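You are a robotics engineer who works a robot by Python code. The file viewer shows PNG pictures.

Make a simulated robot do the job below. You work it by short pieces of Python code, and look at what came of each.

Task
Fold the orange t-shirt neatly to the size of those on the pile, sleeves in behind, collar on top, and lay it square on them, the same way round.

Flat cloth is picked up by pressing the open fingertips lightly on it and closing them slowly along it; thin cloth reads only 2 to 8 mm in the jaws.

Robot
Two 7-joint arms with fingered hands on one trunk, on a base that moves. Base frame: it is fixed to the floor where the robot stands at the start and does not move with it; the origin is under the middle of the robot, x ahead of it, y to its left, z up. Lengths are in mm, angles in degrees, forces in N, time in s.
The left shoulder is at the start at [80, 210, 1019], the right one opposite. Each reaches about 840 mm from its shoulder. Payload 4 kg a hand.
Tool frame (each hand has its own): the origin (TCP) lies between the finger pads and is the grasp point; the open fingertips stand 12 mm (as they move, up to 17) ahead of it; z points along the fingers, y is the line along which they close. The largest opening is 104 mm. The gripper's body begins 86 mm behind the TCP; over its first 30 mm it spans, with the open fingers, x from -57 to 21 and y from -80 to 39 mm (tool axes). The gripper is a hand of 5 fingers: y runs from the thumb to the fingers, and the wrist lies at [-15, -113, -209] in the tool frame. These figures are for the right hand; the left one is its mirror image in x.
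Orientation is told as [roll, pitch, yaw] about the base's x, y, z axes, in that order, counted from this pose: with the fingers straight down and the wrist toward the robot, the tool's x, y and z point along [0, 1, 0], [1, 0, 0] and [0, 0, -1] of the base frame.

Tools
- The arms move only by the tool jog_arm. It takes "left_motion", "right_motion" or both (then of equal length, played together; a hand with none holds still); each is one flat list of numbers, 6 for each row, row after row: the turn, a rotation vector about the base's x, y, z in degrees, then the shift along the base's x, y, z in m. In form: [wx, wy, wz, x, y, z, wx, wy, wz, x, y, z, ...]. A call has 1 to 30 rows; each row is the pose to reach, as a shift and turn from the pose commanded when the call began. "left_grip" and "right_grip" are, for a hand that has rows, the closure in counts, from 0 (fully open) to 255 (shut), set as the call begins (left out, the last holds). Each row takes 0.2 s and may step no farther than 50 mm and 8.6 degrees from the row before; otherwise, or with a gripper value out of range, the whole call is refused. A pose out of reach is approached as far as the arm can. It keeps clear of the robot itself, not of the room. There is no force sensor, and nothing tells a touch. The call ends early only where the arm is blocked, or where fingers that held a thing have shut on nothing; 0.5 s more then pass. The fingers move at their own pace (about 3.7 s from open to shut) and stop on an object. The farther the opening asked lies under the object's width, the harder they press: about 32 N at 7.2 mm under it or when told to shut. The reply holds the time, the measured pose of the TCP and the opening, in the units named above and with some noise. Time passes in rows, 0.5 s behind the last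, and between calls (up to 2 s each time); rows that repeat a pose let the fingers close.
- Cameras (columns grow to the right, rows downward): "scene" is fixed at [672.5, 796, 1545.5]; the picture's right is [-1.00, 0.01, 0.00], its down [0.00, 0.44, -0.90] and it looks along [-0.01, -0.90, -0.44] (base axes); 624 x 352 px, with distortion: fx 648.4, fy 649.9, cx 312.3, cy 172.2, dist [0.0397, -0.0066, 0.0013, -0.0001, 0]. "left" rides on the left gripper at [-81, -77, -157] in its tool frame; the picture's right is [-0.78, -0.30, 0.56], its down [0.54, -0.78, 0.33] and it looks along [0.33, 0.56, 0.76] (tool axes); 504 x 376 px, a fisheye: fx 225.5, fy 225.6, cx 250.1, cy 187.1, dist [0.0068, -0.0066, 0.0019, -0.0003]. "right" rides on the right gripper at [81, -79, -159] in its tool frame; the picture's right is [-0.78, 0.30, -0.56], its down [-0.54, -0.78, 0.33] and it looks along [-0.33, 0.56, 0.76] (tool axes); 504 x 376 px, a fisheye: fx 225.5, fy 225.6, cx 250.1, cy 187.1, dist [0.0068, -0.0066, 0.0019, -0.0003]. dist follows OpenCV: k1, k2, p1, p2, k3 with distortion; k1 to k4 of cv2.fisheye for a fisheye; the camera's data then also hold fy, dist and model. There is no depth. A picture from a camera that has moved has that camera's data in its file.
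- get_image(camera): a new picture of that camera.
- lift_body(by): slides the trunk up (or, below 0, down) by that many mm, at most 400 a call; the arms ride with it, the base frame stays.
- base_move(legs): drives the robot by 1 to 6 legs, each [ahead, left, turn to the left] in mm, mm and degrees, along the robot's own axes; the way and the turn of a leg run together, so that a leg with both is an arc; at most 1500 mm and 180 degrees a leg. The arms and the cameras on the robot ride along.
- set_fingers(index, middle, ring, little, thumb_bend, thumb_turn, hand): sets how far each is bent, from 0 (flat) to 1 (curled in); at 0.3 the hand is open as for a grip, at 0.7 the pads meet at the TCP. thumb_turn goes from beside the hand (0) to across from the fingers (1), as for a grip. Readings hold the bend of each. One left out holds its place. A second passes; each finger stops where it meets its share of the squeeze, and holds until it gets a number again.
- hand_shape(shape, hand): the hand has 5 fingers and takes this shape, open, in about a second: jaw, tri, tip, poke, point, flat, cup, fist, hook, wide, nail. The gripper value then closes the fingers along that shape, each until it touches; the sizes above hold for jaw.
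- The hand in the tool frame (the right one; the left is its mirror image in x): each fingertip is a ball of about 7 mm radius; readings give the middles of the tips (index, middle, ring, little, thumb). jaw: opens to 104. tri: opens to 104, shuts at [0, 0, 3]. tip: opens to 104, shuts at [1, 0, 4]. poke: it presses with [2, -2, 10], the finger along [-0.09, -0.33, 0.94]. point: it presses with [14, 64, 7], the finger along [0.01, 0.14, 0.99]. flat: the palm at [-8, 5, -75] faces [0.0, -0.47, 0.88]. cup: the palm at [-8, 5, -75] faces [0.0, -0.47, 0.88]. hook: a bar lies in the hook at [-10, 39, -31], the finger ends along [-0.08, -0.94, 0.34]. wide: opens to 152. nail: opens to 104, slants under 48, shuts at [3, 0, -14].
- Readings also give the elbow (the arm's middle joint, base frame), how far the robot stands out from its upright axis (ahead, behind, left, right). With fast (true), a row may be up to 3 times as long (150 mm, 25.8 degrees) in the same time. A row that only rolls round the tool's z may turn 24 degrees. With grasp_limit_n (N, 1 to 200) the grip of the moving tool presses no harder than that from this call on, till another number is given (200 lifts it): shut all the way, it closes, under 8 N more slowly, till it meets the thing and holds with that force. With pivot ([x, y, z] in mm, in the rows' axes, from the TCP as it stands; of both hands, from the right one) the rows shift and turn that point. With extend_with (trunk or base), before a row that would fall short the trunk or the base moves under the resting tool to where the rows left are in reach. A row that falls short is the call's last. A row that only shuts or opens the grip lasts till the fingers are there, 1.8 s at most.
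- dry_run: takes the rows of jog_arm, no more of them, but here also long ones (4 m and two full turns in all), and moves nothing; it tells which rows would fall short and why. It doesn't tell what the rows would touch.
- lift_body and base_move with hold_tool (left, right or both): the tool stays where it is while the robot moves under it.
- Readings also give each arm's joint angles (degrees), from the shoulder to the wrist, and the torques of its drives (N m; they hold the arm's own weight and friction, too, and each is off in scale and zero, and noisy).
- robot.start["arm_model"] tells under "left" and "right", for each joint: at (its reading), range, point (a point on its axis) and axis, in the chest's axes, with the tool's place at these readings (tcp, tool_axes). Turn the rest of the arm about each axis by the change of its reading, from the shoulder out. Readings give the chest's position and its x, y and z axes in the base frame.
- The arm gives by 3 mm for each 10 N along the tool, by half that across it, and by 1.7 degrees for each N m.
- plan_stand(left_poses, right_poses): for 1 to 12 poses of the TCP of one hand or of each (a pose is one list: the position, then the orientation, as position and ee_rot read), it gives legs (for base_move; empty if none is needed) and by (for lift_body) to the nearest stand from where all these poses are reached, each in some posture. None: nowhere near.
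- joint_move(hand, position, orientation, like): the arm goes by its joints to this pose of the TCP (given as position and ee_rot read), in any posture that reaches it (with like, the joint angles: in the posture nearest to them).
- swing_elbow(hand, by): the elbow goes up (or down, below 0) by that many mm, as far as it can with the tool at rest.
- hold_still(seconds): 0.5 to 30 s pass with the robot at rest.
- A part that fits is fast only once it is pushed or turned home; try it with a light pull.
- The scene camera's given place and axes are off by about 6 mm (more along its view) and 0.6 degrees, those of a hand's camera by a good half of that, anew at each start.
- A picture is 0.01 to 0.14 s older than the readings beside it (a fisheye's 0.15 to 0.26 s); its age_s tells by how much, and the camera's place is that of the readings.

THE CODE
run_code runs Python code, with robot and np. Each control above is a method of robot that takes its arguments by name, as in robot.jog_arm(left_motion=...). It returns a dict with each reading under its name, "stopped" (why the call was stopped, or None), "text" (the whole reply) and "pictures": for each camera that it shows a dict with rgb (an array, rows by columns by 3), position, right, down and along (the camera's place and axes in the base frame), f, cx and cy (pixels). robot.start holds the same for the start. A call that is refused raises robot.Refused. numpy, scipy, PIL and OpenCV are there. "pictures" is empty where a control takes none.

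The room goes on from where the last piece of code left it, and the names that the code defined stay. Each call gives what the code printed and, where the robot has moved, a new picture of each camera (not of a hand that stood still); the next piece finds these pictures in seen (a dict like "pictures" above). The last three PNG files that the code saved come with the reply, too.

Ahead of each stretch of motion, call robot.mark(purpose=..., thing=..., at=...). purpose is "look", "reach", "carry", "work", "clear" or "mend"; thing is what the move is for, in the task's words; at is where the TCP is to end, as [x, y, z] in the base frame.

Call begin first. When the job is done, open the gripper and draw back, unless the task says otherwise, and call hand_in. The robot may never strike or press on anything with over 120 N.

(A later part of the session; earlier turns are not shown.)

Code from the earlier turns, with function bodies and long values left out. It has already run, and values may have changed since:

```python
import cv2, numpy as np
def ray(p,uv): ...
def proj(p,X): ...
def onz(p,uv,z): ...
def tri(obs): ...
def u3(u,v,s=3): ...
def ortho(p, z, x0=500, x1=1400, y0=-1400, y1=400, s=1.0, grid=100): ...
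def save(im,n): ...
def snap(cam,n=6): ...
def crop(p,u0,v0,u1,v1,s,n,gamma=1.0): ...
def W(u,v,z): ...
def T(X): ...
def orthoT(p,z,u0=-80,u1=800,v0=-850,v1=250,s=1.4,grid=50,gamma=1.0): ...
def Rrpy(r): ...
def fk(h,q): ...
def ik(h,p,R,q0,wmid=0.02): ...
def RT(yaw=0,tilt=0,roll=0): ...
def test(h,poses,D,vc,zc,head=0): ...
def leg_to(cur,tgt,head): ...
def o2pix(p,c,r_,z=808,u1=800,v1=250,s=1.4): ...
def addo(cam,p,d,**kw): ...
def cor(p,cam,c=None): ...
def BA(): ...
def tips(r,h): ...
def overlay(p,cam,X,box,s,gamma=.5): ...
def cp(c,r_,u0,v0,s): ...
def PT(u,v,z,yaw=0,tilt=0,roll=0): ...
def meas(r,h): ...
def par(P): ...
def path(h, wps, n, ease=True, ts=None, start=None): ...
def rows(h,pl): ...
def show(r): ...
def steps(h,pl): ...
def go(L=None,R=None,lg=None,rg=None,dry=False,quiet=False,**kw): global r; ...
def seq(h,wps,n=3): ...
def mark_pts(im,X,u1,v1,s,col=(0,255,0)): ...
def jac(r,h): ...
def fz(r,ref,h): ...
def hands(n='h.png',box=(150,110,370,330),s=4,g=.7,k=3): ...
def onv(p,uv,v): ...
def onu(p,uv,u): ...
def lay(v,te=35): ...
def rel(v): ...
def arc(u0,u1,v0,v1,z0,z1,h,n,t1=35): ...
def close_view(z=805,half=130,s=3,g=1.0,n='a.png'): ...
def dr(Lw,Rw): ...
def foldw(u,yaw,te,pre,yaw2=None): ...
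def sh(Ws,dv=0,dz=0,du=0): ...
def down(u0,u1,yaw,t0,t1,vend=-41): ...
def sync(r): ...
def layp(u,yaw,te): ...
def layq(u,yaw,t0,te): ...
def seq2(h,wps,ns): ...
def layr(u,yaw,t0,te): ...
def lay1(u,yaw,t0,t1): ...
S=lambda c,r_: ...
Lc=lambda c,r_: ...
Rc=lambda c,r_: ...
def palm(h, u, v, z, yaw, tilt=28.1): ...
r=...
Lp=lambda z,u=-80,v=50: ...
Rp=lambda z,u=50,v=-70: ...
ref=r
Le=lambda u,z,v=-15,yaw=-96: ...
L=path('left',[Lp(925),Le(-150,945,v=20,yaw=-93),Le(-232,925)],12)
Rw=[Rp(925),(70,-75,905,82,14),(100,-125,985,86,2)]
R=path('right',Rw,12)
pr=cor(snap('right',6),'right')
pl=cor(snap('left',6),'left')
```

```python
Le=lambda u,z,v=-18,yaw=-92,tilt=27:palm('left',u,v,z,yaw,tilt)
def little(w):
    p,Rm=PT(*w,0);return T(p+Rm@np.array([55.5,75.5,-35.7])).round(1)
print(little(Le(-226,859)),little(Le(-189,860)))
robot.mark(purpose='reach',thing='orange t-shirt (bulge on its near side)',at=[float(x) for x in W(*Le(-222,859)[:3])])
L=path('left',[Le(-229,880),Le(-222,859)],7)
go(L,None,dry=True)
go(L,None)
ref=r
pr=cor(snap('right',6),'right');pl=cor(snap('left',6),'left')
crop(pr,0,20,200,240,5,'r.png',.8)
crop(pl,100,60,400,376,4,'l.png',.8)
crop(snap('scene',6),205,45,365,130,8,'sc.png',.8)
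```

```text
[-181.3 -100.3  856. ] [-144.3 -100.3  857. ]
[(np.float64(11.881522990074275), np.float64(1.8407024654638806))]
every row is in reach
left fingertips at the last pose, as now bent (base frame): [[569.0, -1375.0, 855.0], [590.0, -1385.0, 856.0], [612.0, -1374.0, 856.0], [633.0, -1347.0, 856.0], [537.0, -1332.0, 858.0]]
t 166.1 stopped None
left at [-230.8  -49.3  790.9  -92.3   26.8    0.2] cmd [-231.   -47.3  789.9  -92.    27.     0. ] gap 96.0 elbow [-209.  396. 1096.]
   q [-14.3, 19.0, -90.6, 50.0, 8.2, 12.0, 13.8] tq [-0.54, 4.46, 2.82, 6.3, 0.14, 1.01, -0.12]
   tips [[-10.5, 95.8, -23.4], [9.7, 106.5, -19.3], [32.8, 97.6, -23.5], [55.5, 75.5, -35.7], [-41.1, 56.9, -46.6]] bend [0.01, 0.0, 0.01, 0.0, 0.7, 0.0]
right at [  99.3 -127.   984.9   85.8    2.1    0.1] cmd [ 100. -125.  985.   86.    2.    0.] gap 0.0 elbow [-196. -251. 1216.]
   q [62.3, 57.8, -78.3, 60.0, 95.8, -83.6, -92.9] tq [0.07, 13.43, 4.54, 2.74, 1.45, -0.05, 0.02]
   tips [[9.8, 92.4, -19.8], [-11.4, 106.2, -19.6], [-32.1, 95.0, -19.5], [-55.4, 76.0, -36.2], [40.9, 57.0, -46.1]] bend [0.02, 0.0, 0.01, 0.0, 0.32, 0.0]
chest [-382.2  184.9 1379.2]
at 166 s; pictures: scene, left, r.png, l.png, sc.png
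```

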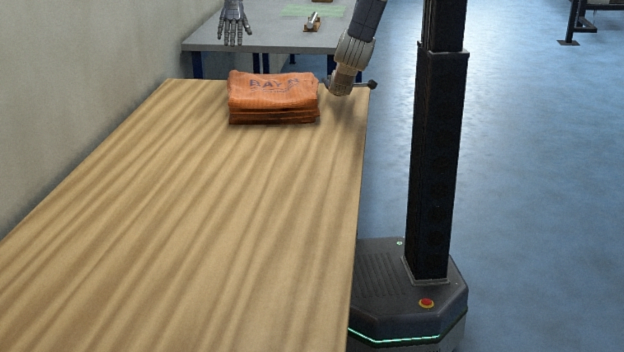

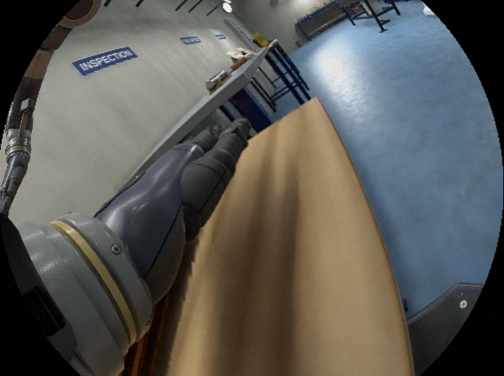

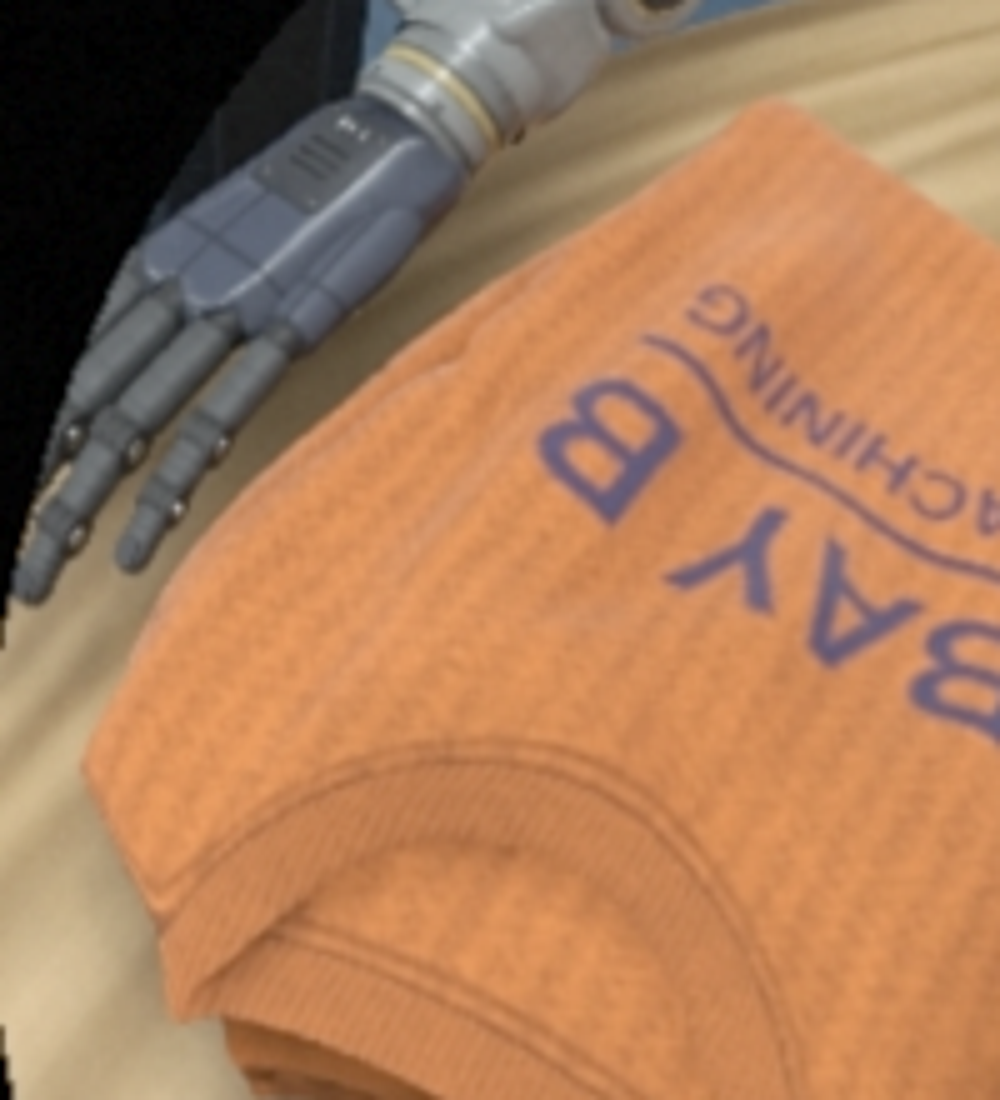

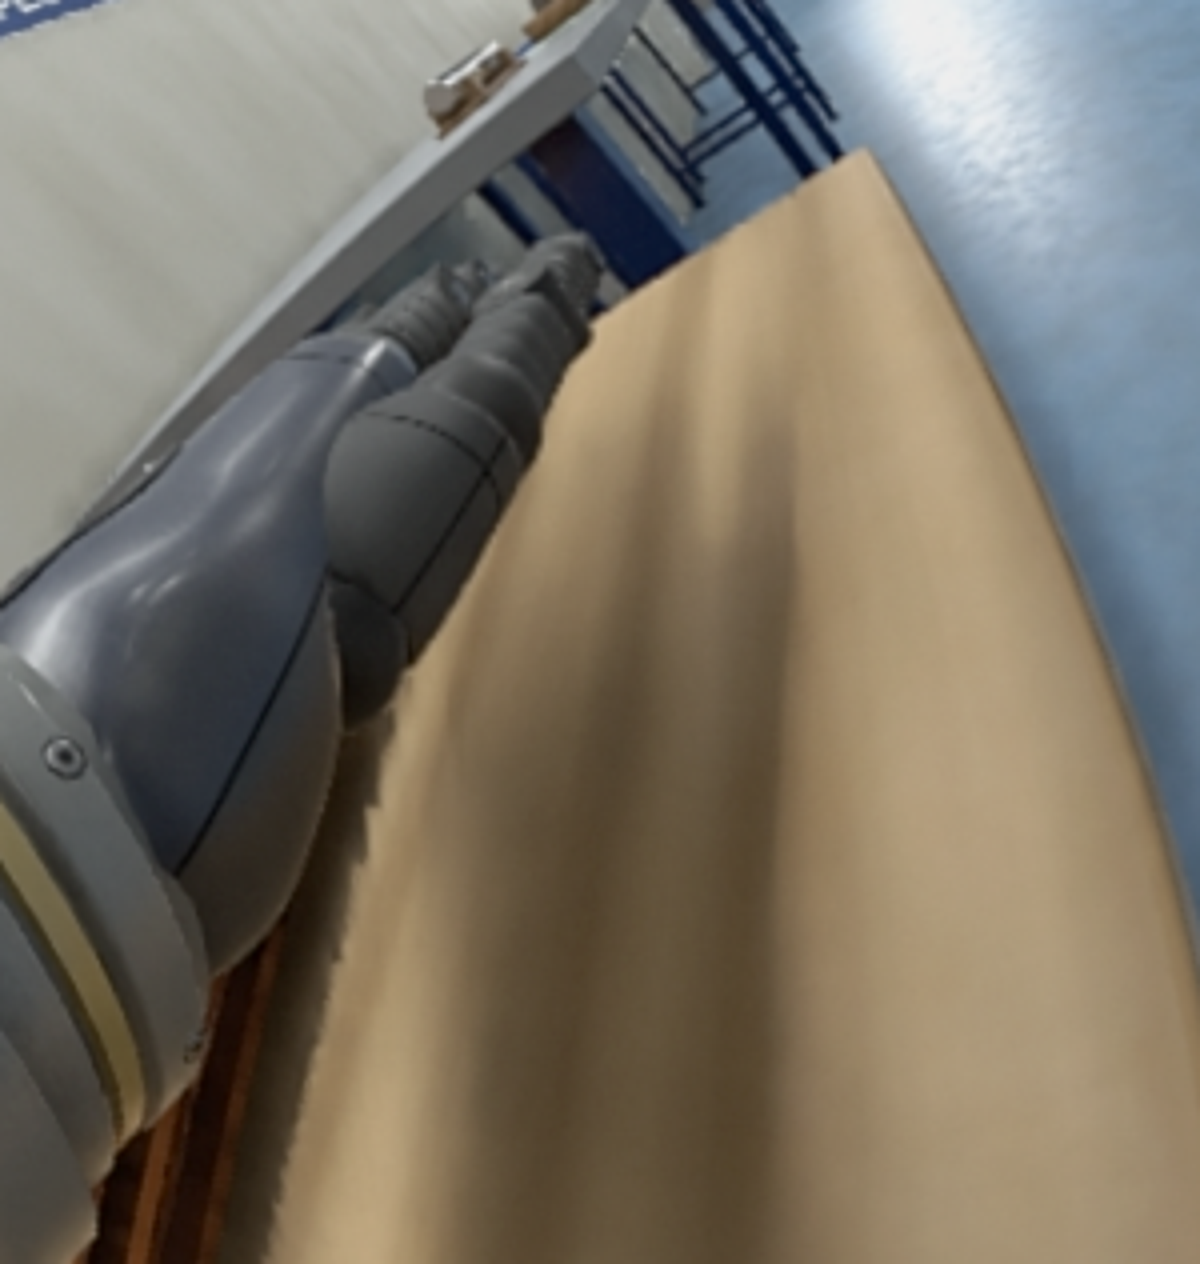

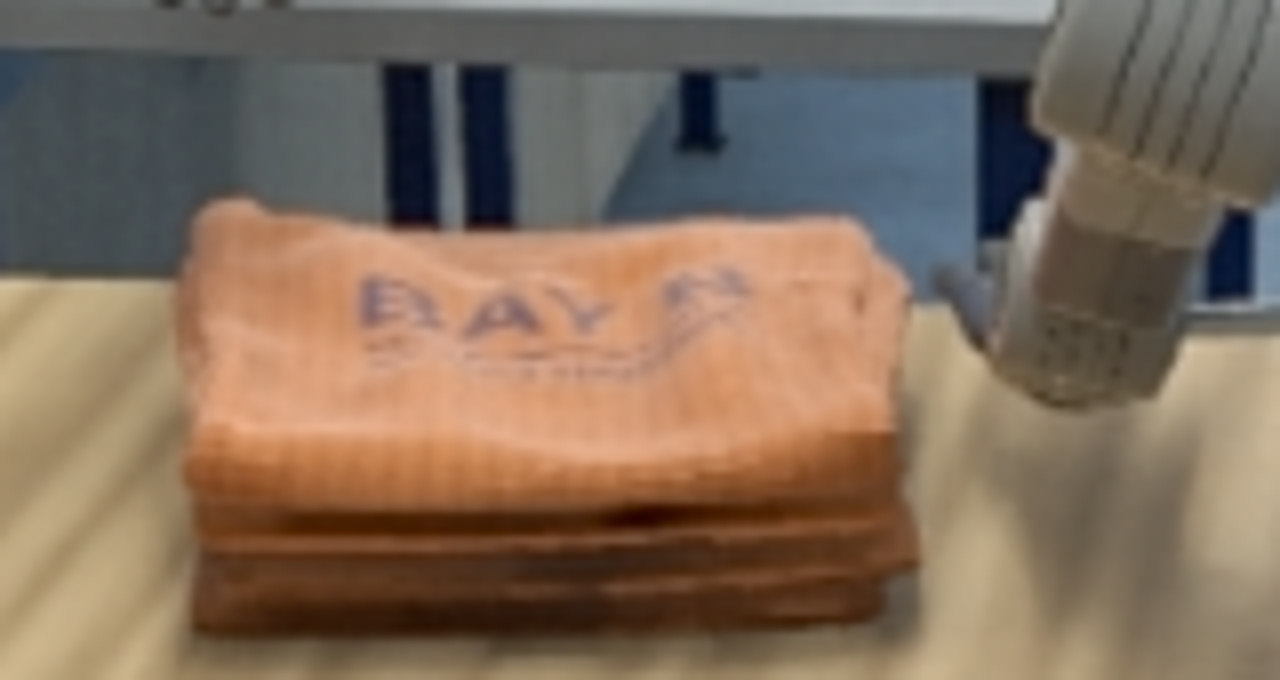

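```python
w=Le(-183.5,860,v=-12,yaw=-97);print(little(w))
robot.mark(purpose='work',thing='orange t-shirt (push the near side in line with the pile)',at=[float(x) for x in W(*w[:3])])
go(path('left',[w],8),None)
J=jac(r,'left');d=np.array(r['left_joint torques'])-np.array(ref['left_joint torques']);print(np.linalg.lstsq(J[:,:3],-d,rcond=None)[0].round(1))
pr=cor(snap('right',6),'right')
crop(pr,0,20,280,300,4,'r.png',.8)
save(orthoT(pr,872,u0=-220,u1=180,v0=-240,v1=200,s=2.6),'o.png')
crop(snap('scene',6),205,45,365,130,8,'sc.png',.8)
```

```text
[-146.2  -97.8  857. ]
t 168.2 stopped None
left at [-195.4  -41.9  791.8  -97.3   26.6    0.4] cmd [-195.   -40.4  790.9  -97.    27.     0. ] gap 96.0 elbow [-159.  384. 1119.]
   q [-14.3, 29.2, -101.7, 46.4, 9.4, 18.1, 24.5] tq [1.06, 8.22, 3.79, 4.74, 0.53, 0.65, 0.06]
   tips [[-10.5, 95.8, -23.4], [9.7, 106.5, -19.3], [32.8, 97.6, -23.5], [54.4, 74.6, -35.6], [-41.1, 56.9, -46.6]] bend [0.01, 0.0, 0.01, 0.0, 0.7, 0.0]
right at [  99.  -127.1  985.    85.8    2.1    0.1] cmd [ 100. -125.  985.   86.    2.    0.] gap 0.0 elbow [-196. -252. 1216.]
   q [62.3, 57.8, -78.3, 60.1, 95.8, -83.6, -92.9] tq [-0.59, 13.78, 4.7, 2.48, 1.5, -0.05, 0.0]
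   tips [[10.8, 93.7, -21.2], [-11.4, 106.2, -19.6], [-32.1, 95.0, -19.5], [-55.4, 76.0, -36.2], [40.9, 57.0, -46.1]] bend [0.01, 0.0, 0.01, 0.0, 0.32, 0.0]
chest [-382.5  184.9 1379.2]
[-5.   1.6  0.4]
at 168 s; pictures: scene, left, r.png, o.png, sc.png
```

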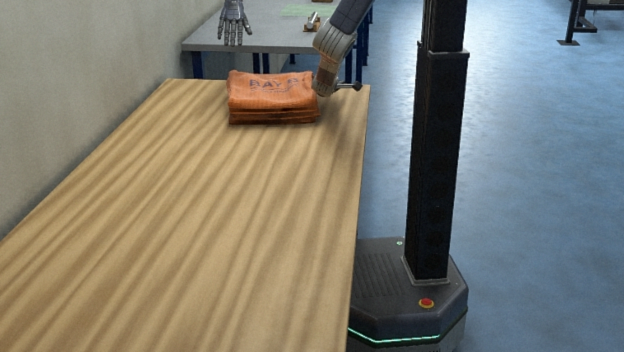

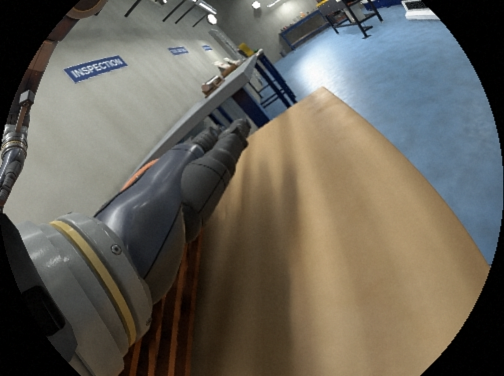

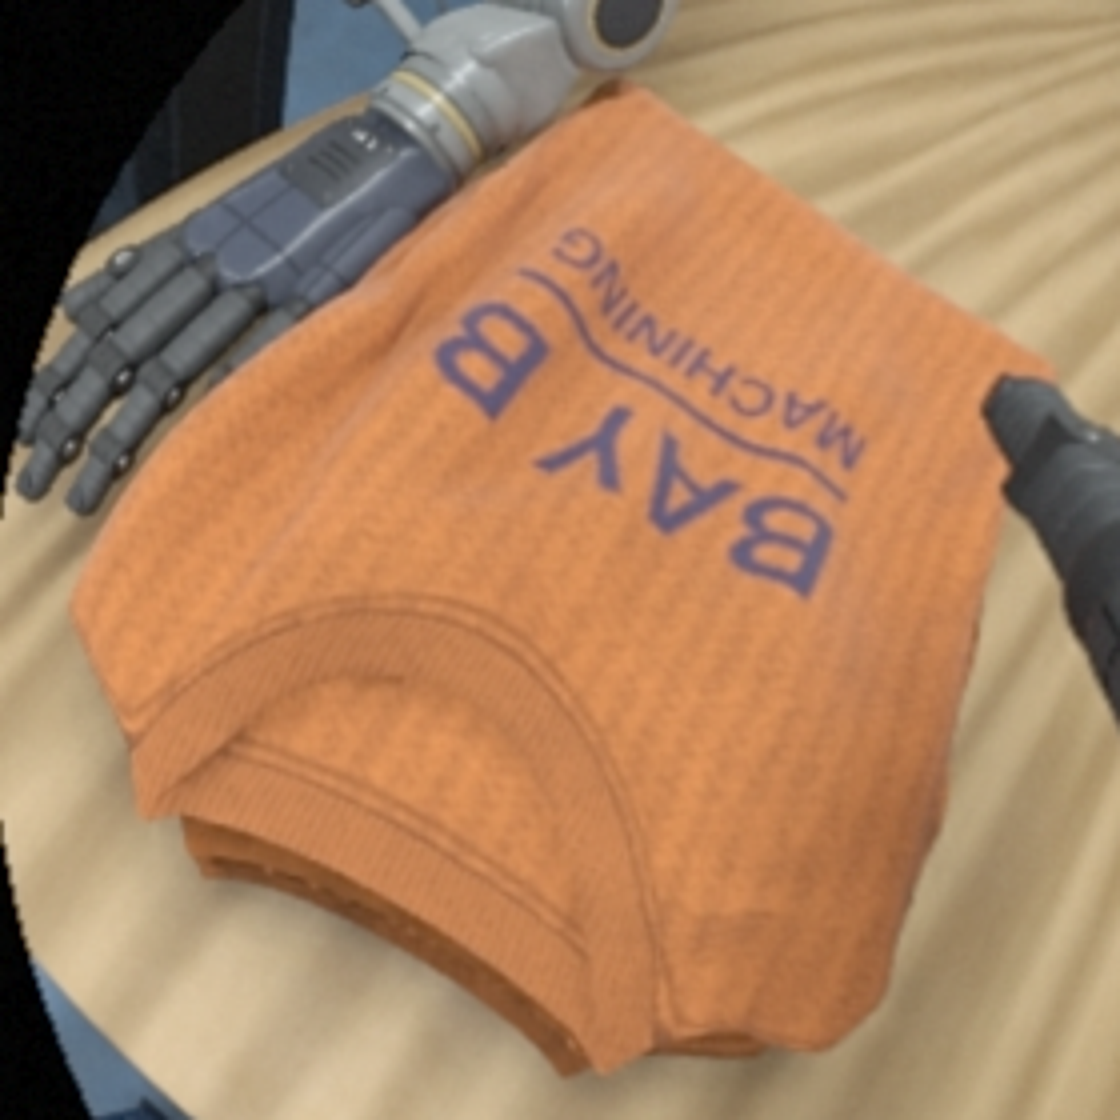

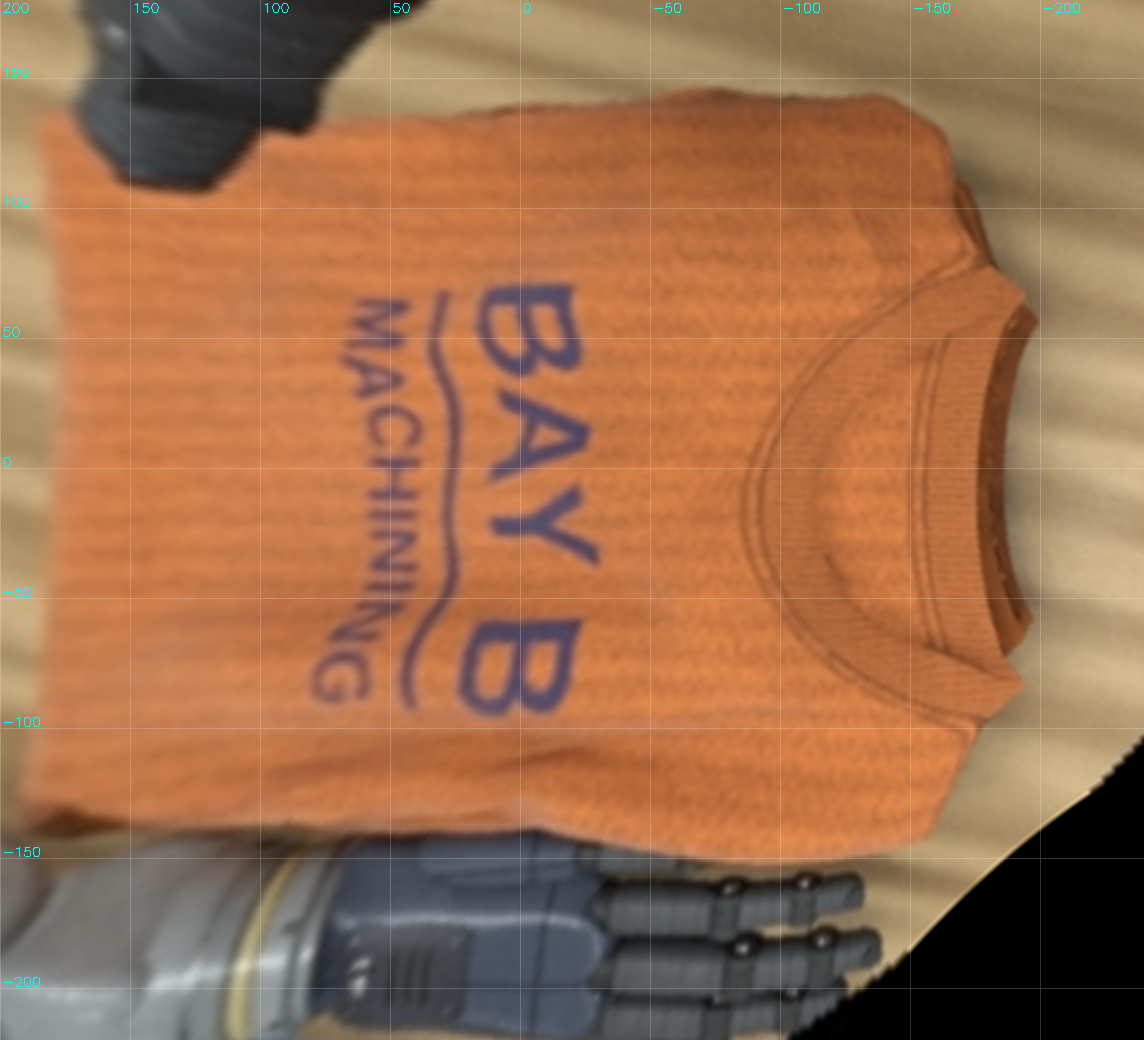

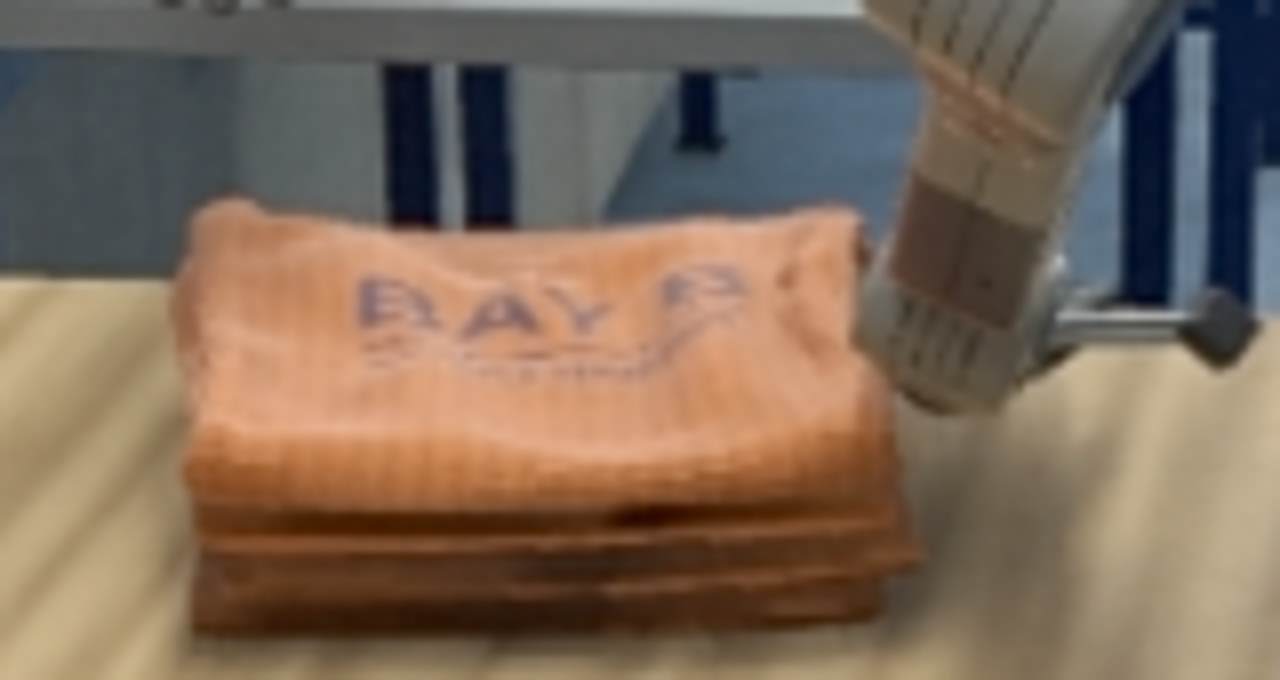

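```python
wend=(-170,150,1000,-88,8)
robot.mark(purpose='clear',thing='orange t-shirt',at=[float(x) for x in W(*wend[:3])])
L=path('left',[Le(-212,861,v=-12,yaw=-96),Le(-232,900,v=0,yaw=-94),wend],13)
go(L,None,dry=True)
go(L,None)
pr=cor(snap('right',8),'right');pl=cor(snap('left',8),'left')
crop(pl,120,60,400,340,4,'l.png',.8)
save(orthoT(pr,872,u0=-200,u1=200,v0=-240,v1=200,s=2.6),'o.png')
s_=snap('scene',10);sc=cor(s_,'scene');crop(sc,215,55,330,130,12,'sc.png',.8)
```

```text
[(np.float64(36.75413770508304), np.float64(3.5430566408328015))]
every row is in reach
left fingertips at the last pose, as now bent (base frame): [[619.0, -1191.0, 1037.0], [641.0, -1198.0, 1035.0], [662.0, -1186.0, 1038.0], [681.0, -1161.0, 1047.0], [585.0, -1153.0, 1055.0]]
t 171.7 stopped None
left at [-169.5  148.7  999.8  -88.2    7.8    0.3] cmd [-170.  150. 1000.  -88.    8.    0.] gap 96.0 elbow [ -98.  577. 1260.]
   q [35.8, 64.1, -129.8, 120.9, 29.3, -31.1, 22.3] tq [0.64, 5.85, 4.68, 5.46, -0.19, 0.86, -0.12]
   tips [[-10.5, 95.8, -23.4], [9.7, 106.5, -19.3], [32.8, 97.6, -23.5], [55.2, 73.9, -36.2], [-41.1, 56.9, -46.6]] bend [0.01, 0.0, 0.01, 0.01, 0.7, 0.0]
right at [  99.3 -126.8  984.9   85.8    2.1    0.1] cmd [ 100. -125.  985.   86.    2.    0.] gap 0.0 elbow [-197. -252. 1216.]
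   q [62.4, 57.8, -78.3, 60.0, 95.9, -83.7, -93.0] tq [-0.23, 13.65, 4.69, 2.56, 1.51, -0.08, 0.02]
   tips [[10.8, 93.7, -21.2], [-11.4, 106.2, -19.6], [-32.1, 95.0, -19.5], [-55.4, 76.0, -36.2], [40.9, 57.0, -46.1]] bend [0.01, 0.0, 0.01, 0.0, 0.32, 0.0]
chest [-381.7  186.  1379.2]
at 172 s; pictures: scene, left, l.png, o.png, sc.png
```

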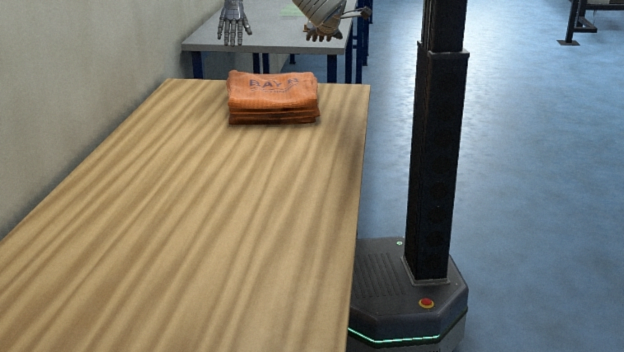

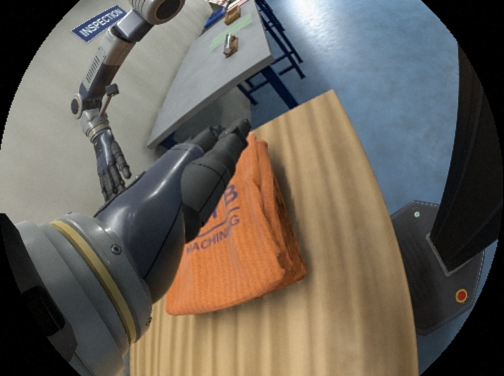

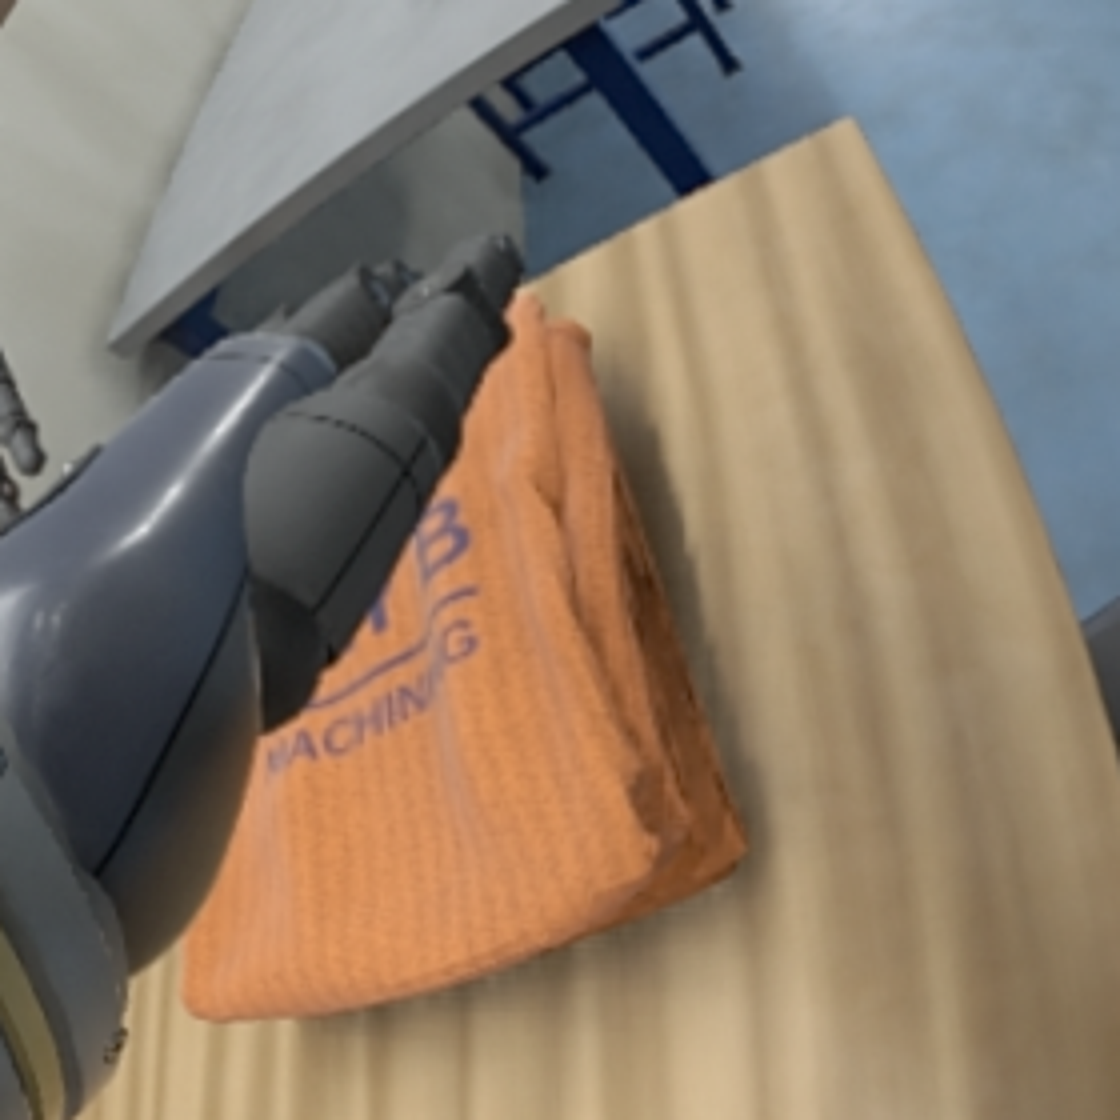

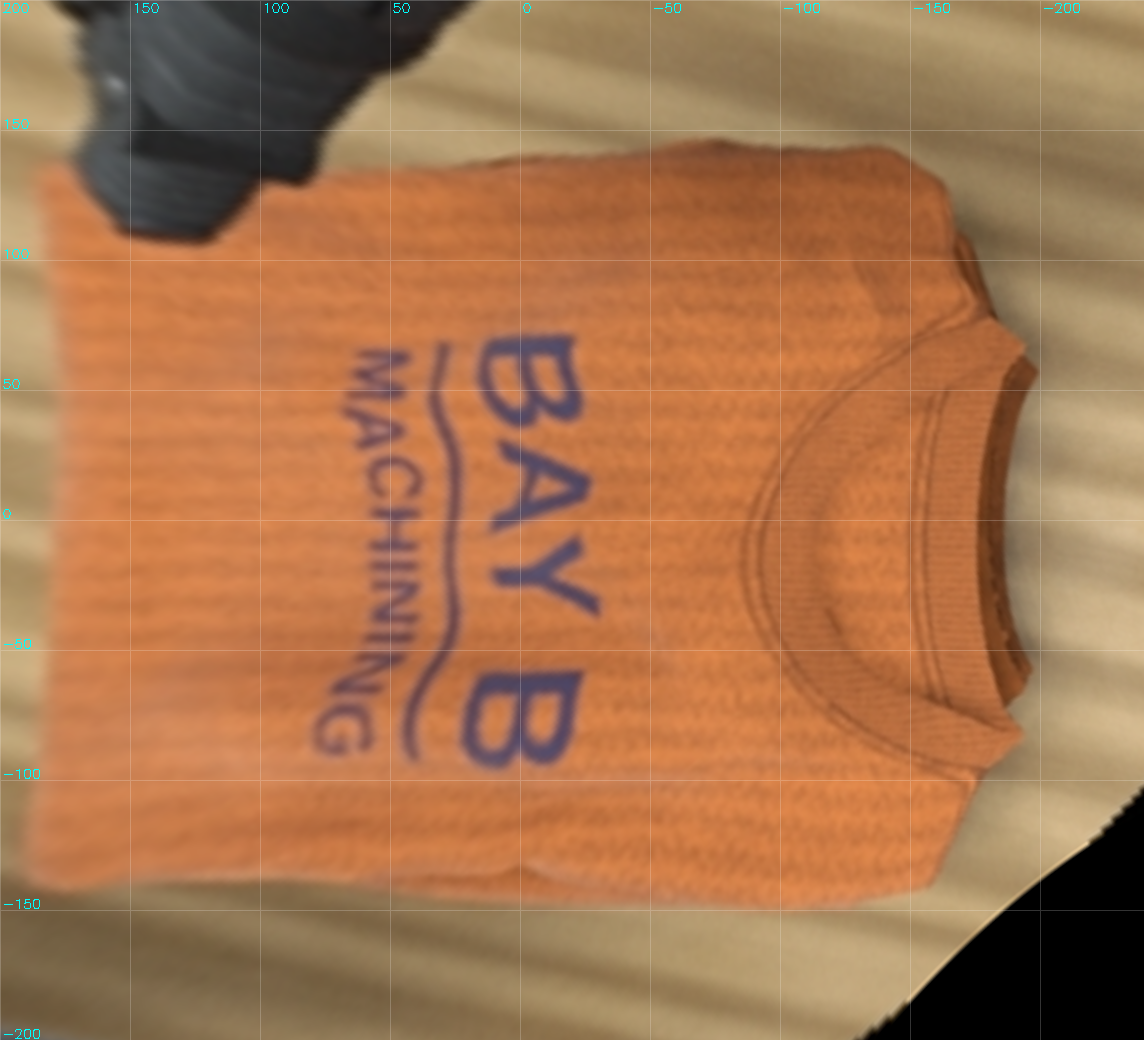

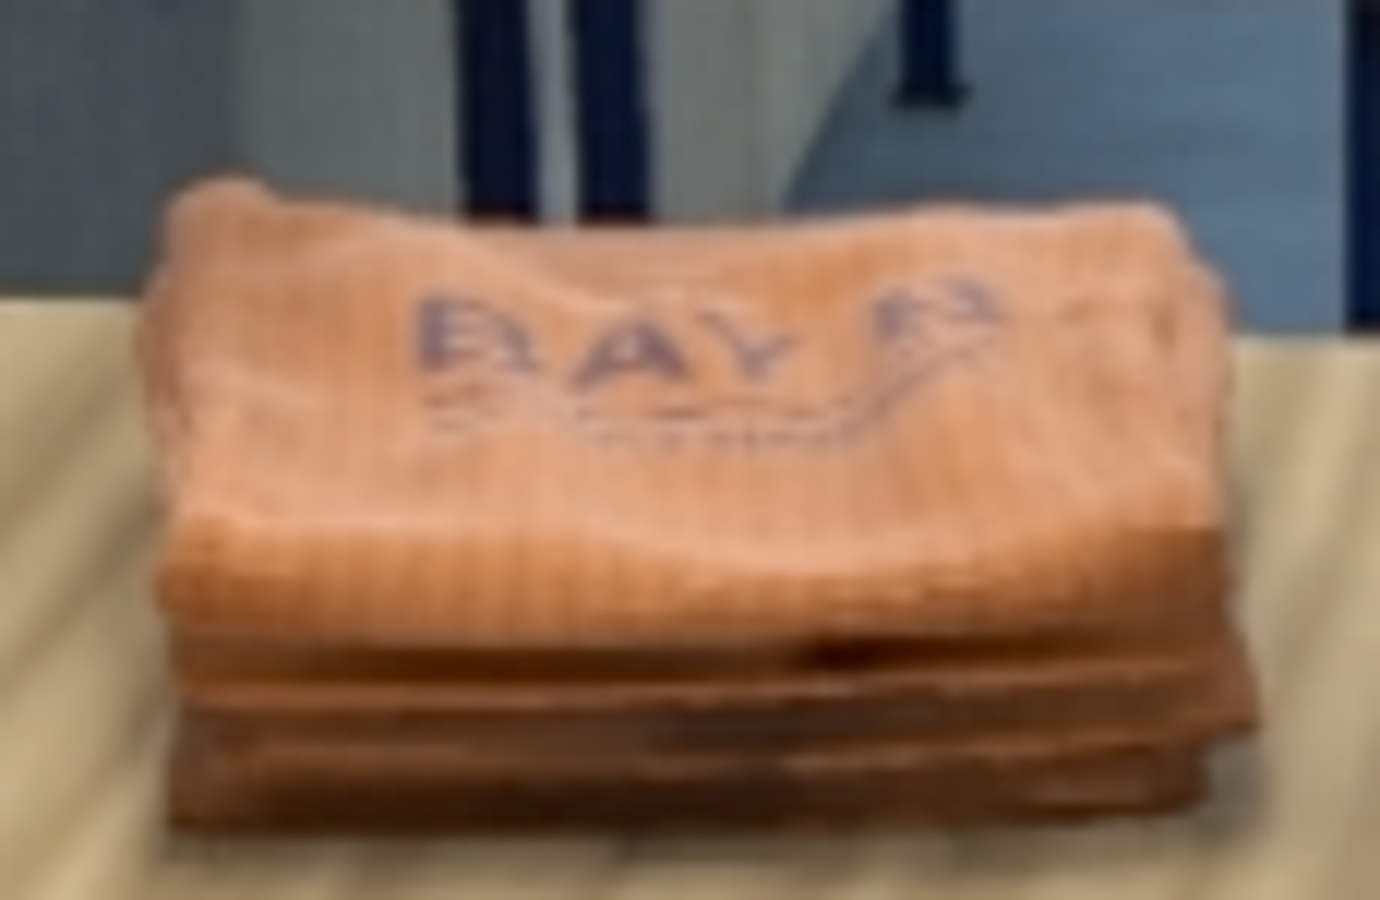

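```python
Lw=(-190,290,1040,-70,0);Rw=(-120,-200,1060,60,0)
robot.mark(purpose='clear',thing='orange t-shirt',at=[float(x) for x in W(*Rw[:3])])
L=path('left',[Lw],10);R=path('right',[Rw],10)
go(L,R,dry=True)
go(L,R,lg=0,rg=0)
pr=cor(snap('right',8),'right')
save(orthoT(pr,868,u0=-200,u1=200,v0=-240,v1=200,s=2.6),'o.png')
crop(pr,0,0,504,376,3,'r.png',.9)
s_=snap('scene',10);sc=cor(s_,'scene');crop(sc,215,55,330,130,12,'sc.png',.8)
```

```text
[(np.float64(18.305103089410608), np.float64(2.4533335396222533)), (np.float64(30.419391862047537), np.float64(3.247875848480947))]
right hand would fall short: row 10 (row 10: the arm would meet the robot's body; short by 6.0 mm and 1.0 degrees; another posture of the arm reaches the last pose; with extend_with the robot looks for a place from which the rows are in reach)
left fingertips at the last pose, as now bent (base frame): [[617.0, -1052.0, 1064.0], [640.0, -1052.0, 1060.0], [656.0, -1035.0, 1064.0], [667.0, -1005.0, 1076.0], [574.0, -1029.0, 1087.0]]
right fingertips at the last pose, as now bent (base frame): [[728.0, -1354.0, 1081.0], [754.0, -1351.0, 1079.0], [768.0, -1370.0, 1080.0], [781.0, -1397.0, 1096.0], [686.0, -1374.0, 1107.0]]
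t: 174.9
left_position: [585.9, -960.3, 1040.6]
left_ee_rot: [0.0, 0.0, -64.7]
left_finger_gap: 96.0
left_shape: flat
left_bend: [0.01, 0.0, 0.01, 0.01, 0.7, 0.0]
left_fingertips: [[-10.5, 95.8, -23.4], [9.7, 106.5, -19.3], [32.8, 97.6, -23.5], [55.2, 73.9, -36.2], [-41.1, 56.9, -46.6]]
left_joint angles: [70.5, 80.9, -144.4, 141.8, 21.1, -33.2, 27.0]
left_joint torques: [-0.27, 5.98, 2.5, 6.26, -0.26, 0.62, -0.06]
left_elbow: [513.0, -568.0, 1347.0]
right_position: [704.4, -1440.8, 1057.8]
right_ee_rot: [-0.1, 0.1, 65.8]
right_finger_gap: 0.0
right_shape: flat
right_bend: [0.01, 0.0, 0.01, 0.0, 0.32, 0.0]
right_fingertips: [[10.8, 93.7, -21.2], [-11.4, 106.2, -19.6], [-32.1, 95.0, -19.5], [-55.4, 76.0, -36.2], [40.9, 57.0, -46.1]]
right_joint angles: [106.7, 103.0, -127.2, 104.5, 144.4, -47.2, -101.2]
right_joint torques: [0.53, 11.76, 4.95, 0.14, 0.95, -0.26, -0.05]
right_elbow: [437.0, -1561.0, 1458.0]
right hand out of reach, approached as far as the arm can: row 10 (row 10: the arm would meet the robot's body; short by 6.0 mm and 1.0 degrees)
left joints allow a turn about the tool's z of: [20.0, 0.0]
right joints allow a turn about the tool's z of: [0.0, -120.0]
trunk travel left (down, up): [-755.0, 85.0]
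robot x, y, heading: [400.4, -1081.0, 6.4]
stands out: [360.0, 270.0, 560.0, 560.0]
chest position: [402.9, -1080.2, 1378.4]
chest axes: [[0.9938, 0.1115, -0.0014], [-0.1115, 0.9938, 0.0008], [0.0015, -0.0007, 1.0]]
t 174.9 stopped None
left at [-189.9  288.7 1040.6  -69.9   -0.     0. ] cmd [-190.  290. 1040.  -70.   -0.    0.] gap 96.0 elbow [-227.  686. 1347.]
   q [70.5, 80.9, -144.4, 141.8, 21.1, -33.2, 27.0] tq [-0.27, 5.98, 2.5, 6.26, -0.26, 0.62, -0.06]
   tips [[-10.5, 95.8, -23.4], [9.7, 106.5, -19.3], [32.8, 97.6, -23.5], [55.2, 73.9, -36.2], [-41.1, 56.9, -46.6]] bend [0.01, 0.0, 0.01, 0.01, 0.7, 0.0]
right at [-115.5 -200.5 1057.8   60.6   -0.1   -0.1] cmd [-120. -200. 1060.   60.   -0.    0.] gap 0.0 elbow [-393. -296. 1458.]
   q [106.7, 103.0, -127.2, 104.5, 144.4, -47.2, -101.2] tq [0.53, 11.76, 4.95, 0.14, 0.95, -0.26, -0.05]
   tips [[10.8, 93.7, -21.2], [-11.4, 106.2, -19.6], [-32.1, 95.0, -19.5], [-55.4, 76.0, -36.2], [40.9, 57.0, -46.1]] bend [0.01, 0.0, 0.01, 0.0, 0.32, 0.0]
chest [-383.1  185.9 1378.4]
at 175 s; pictures: scene, right, left, o.png, r.png, sc.png
```

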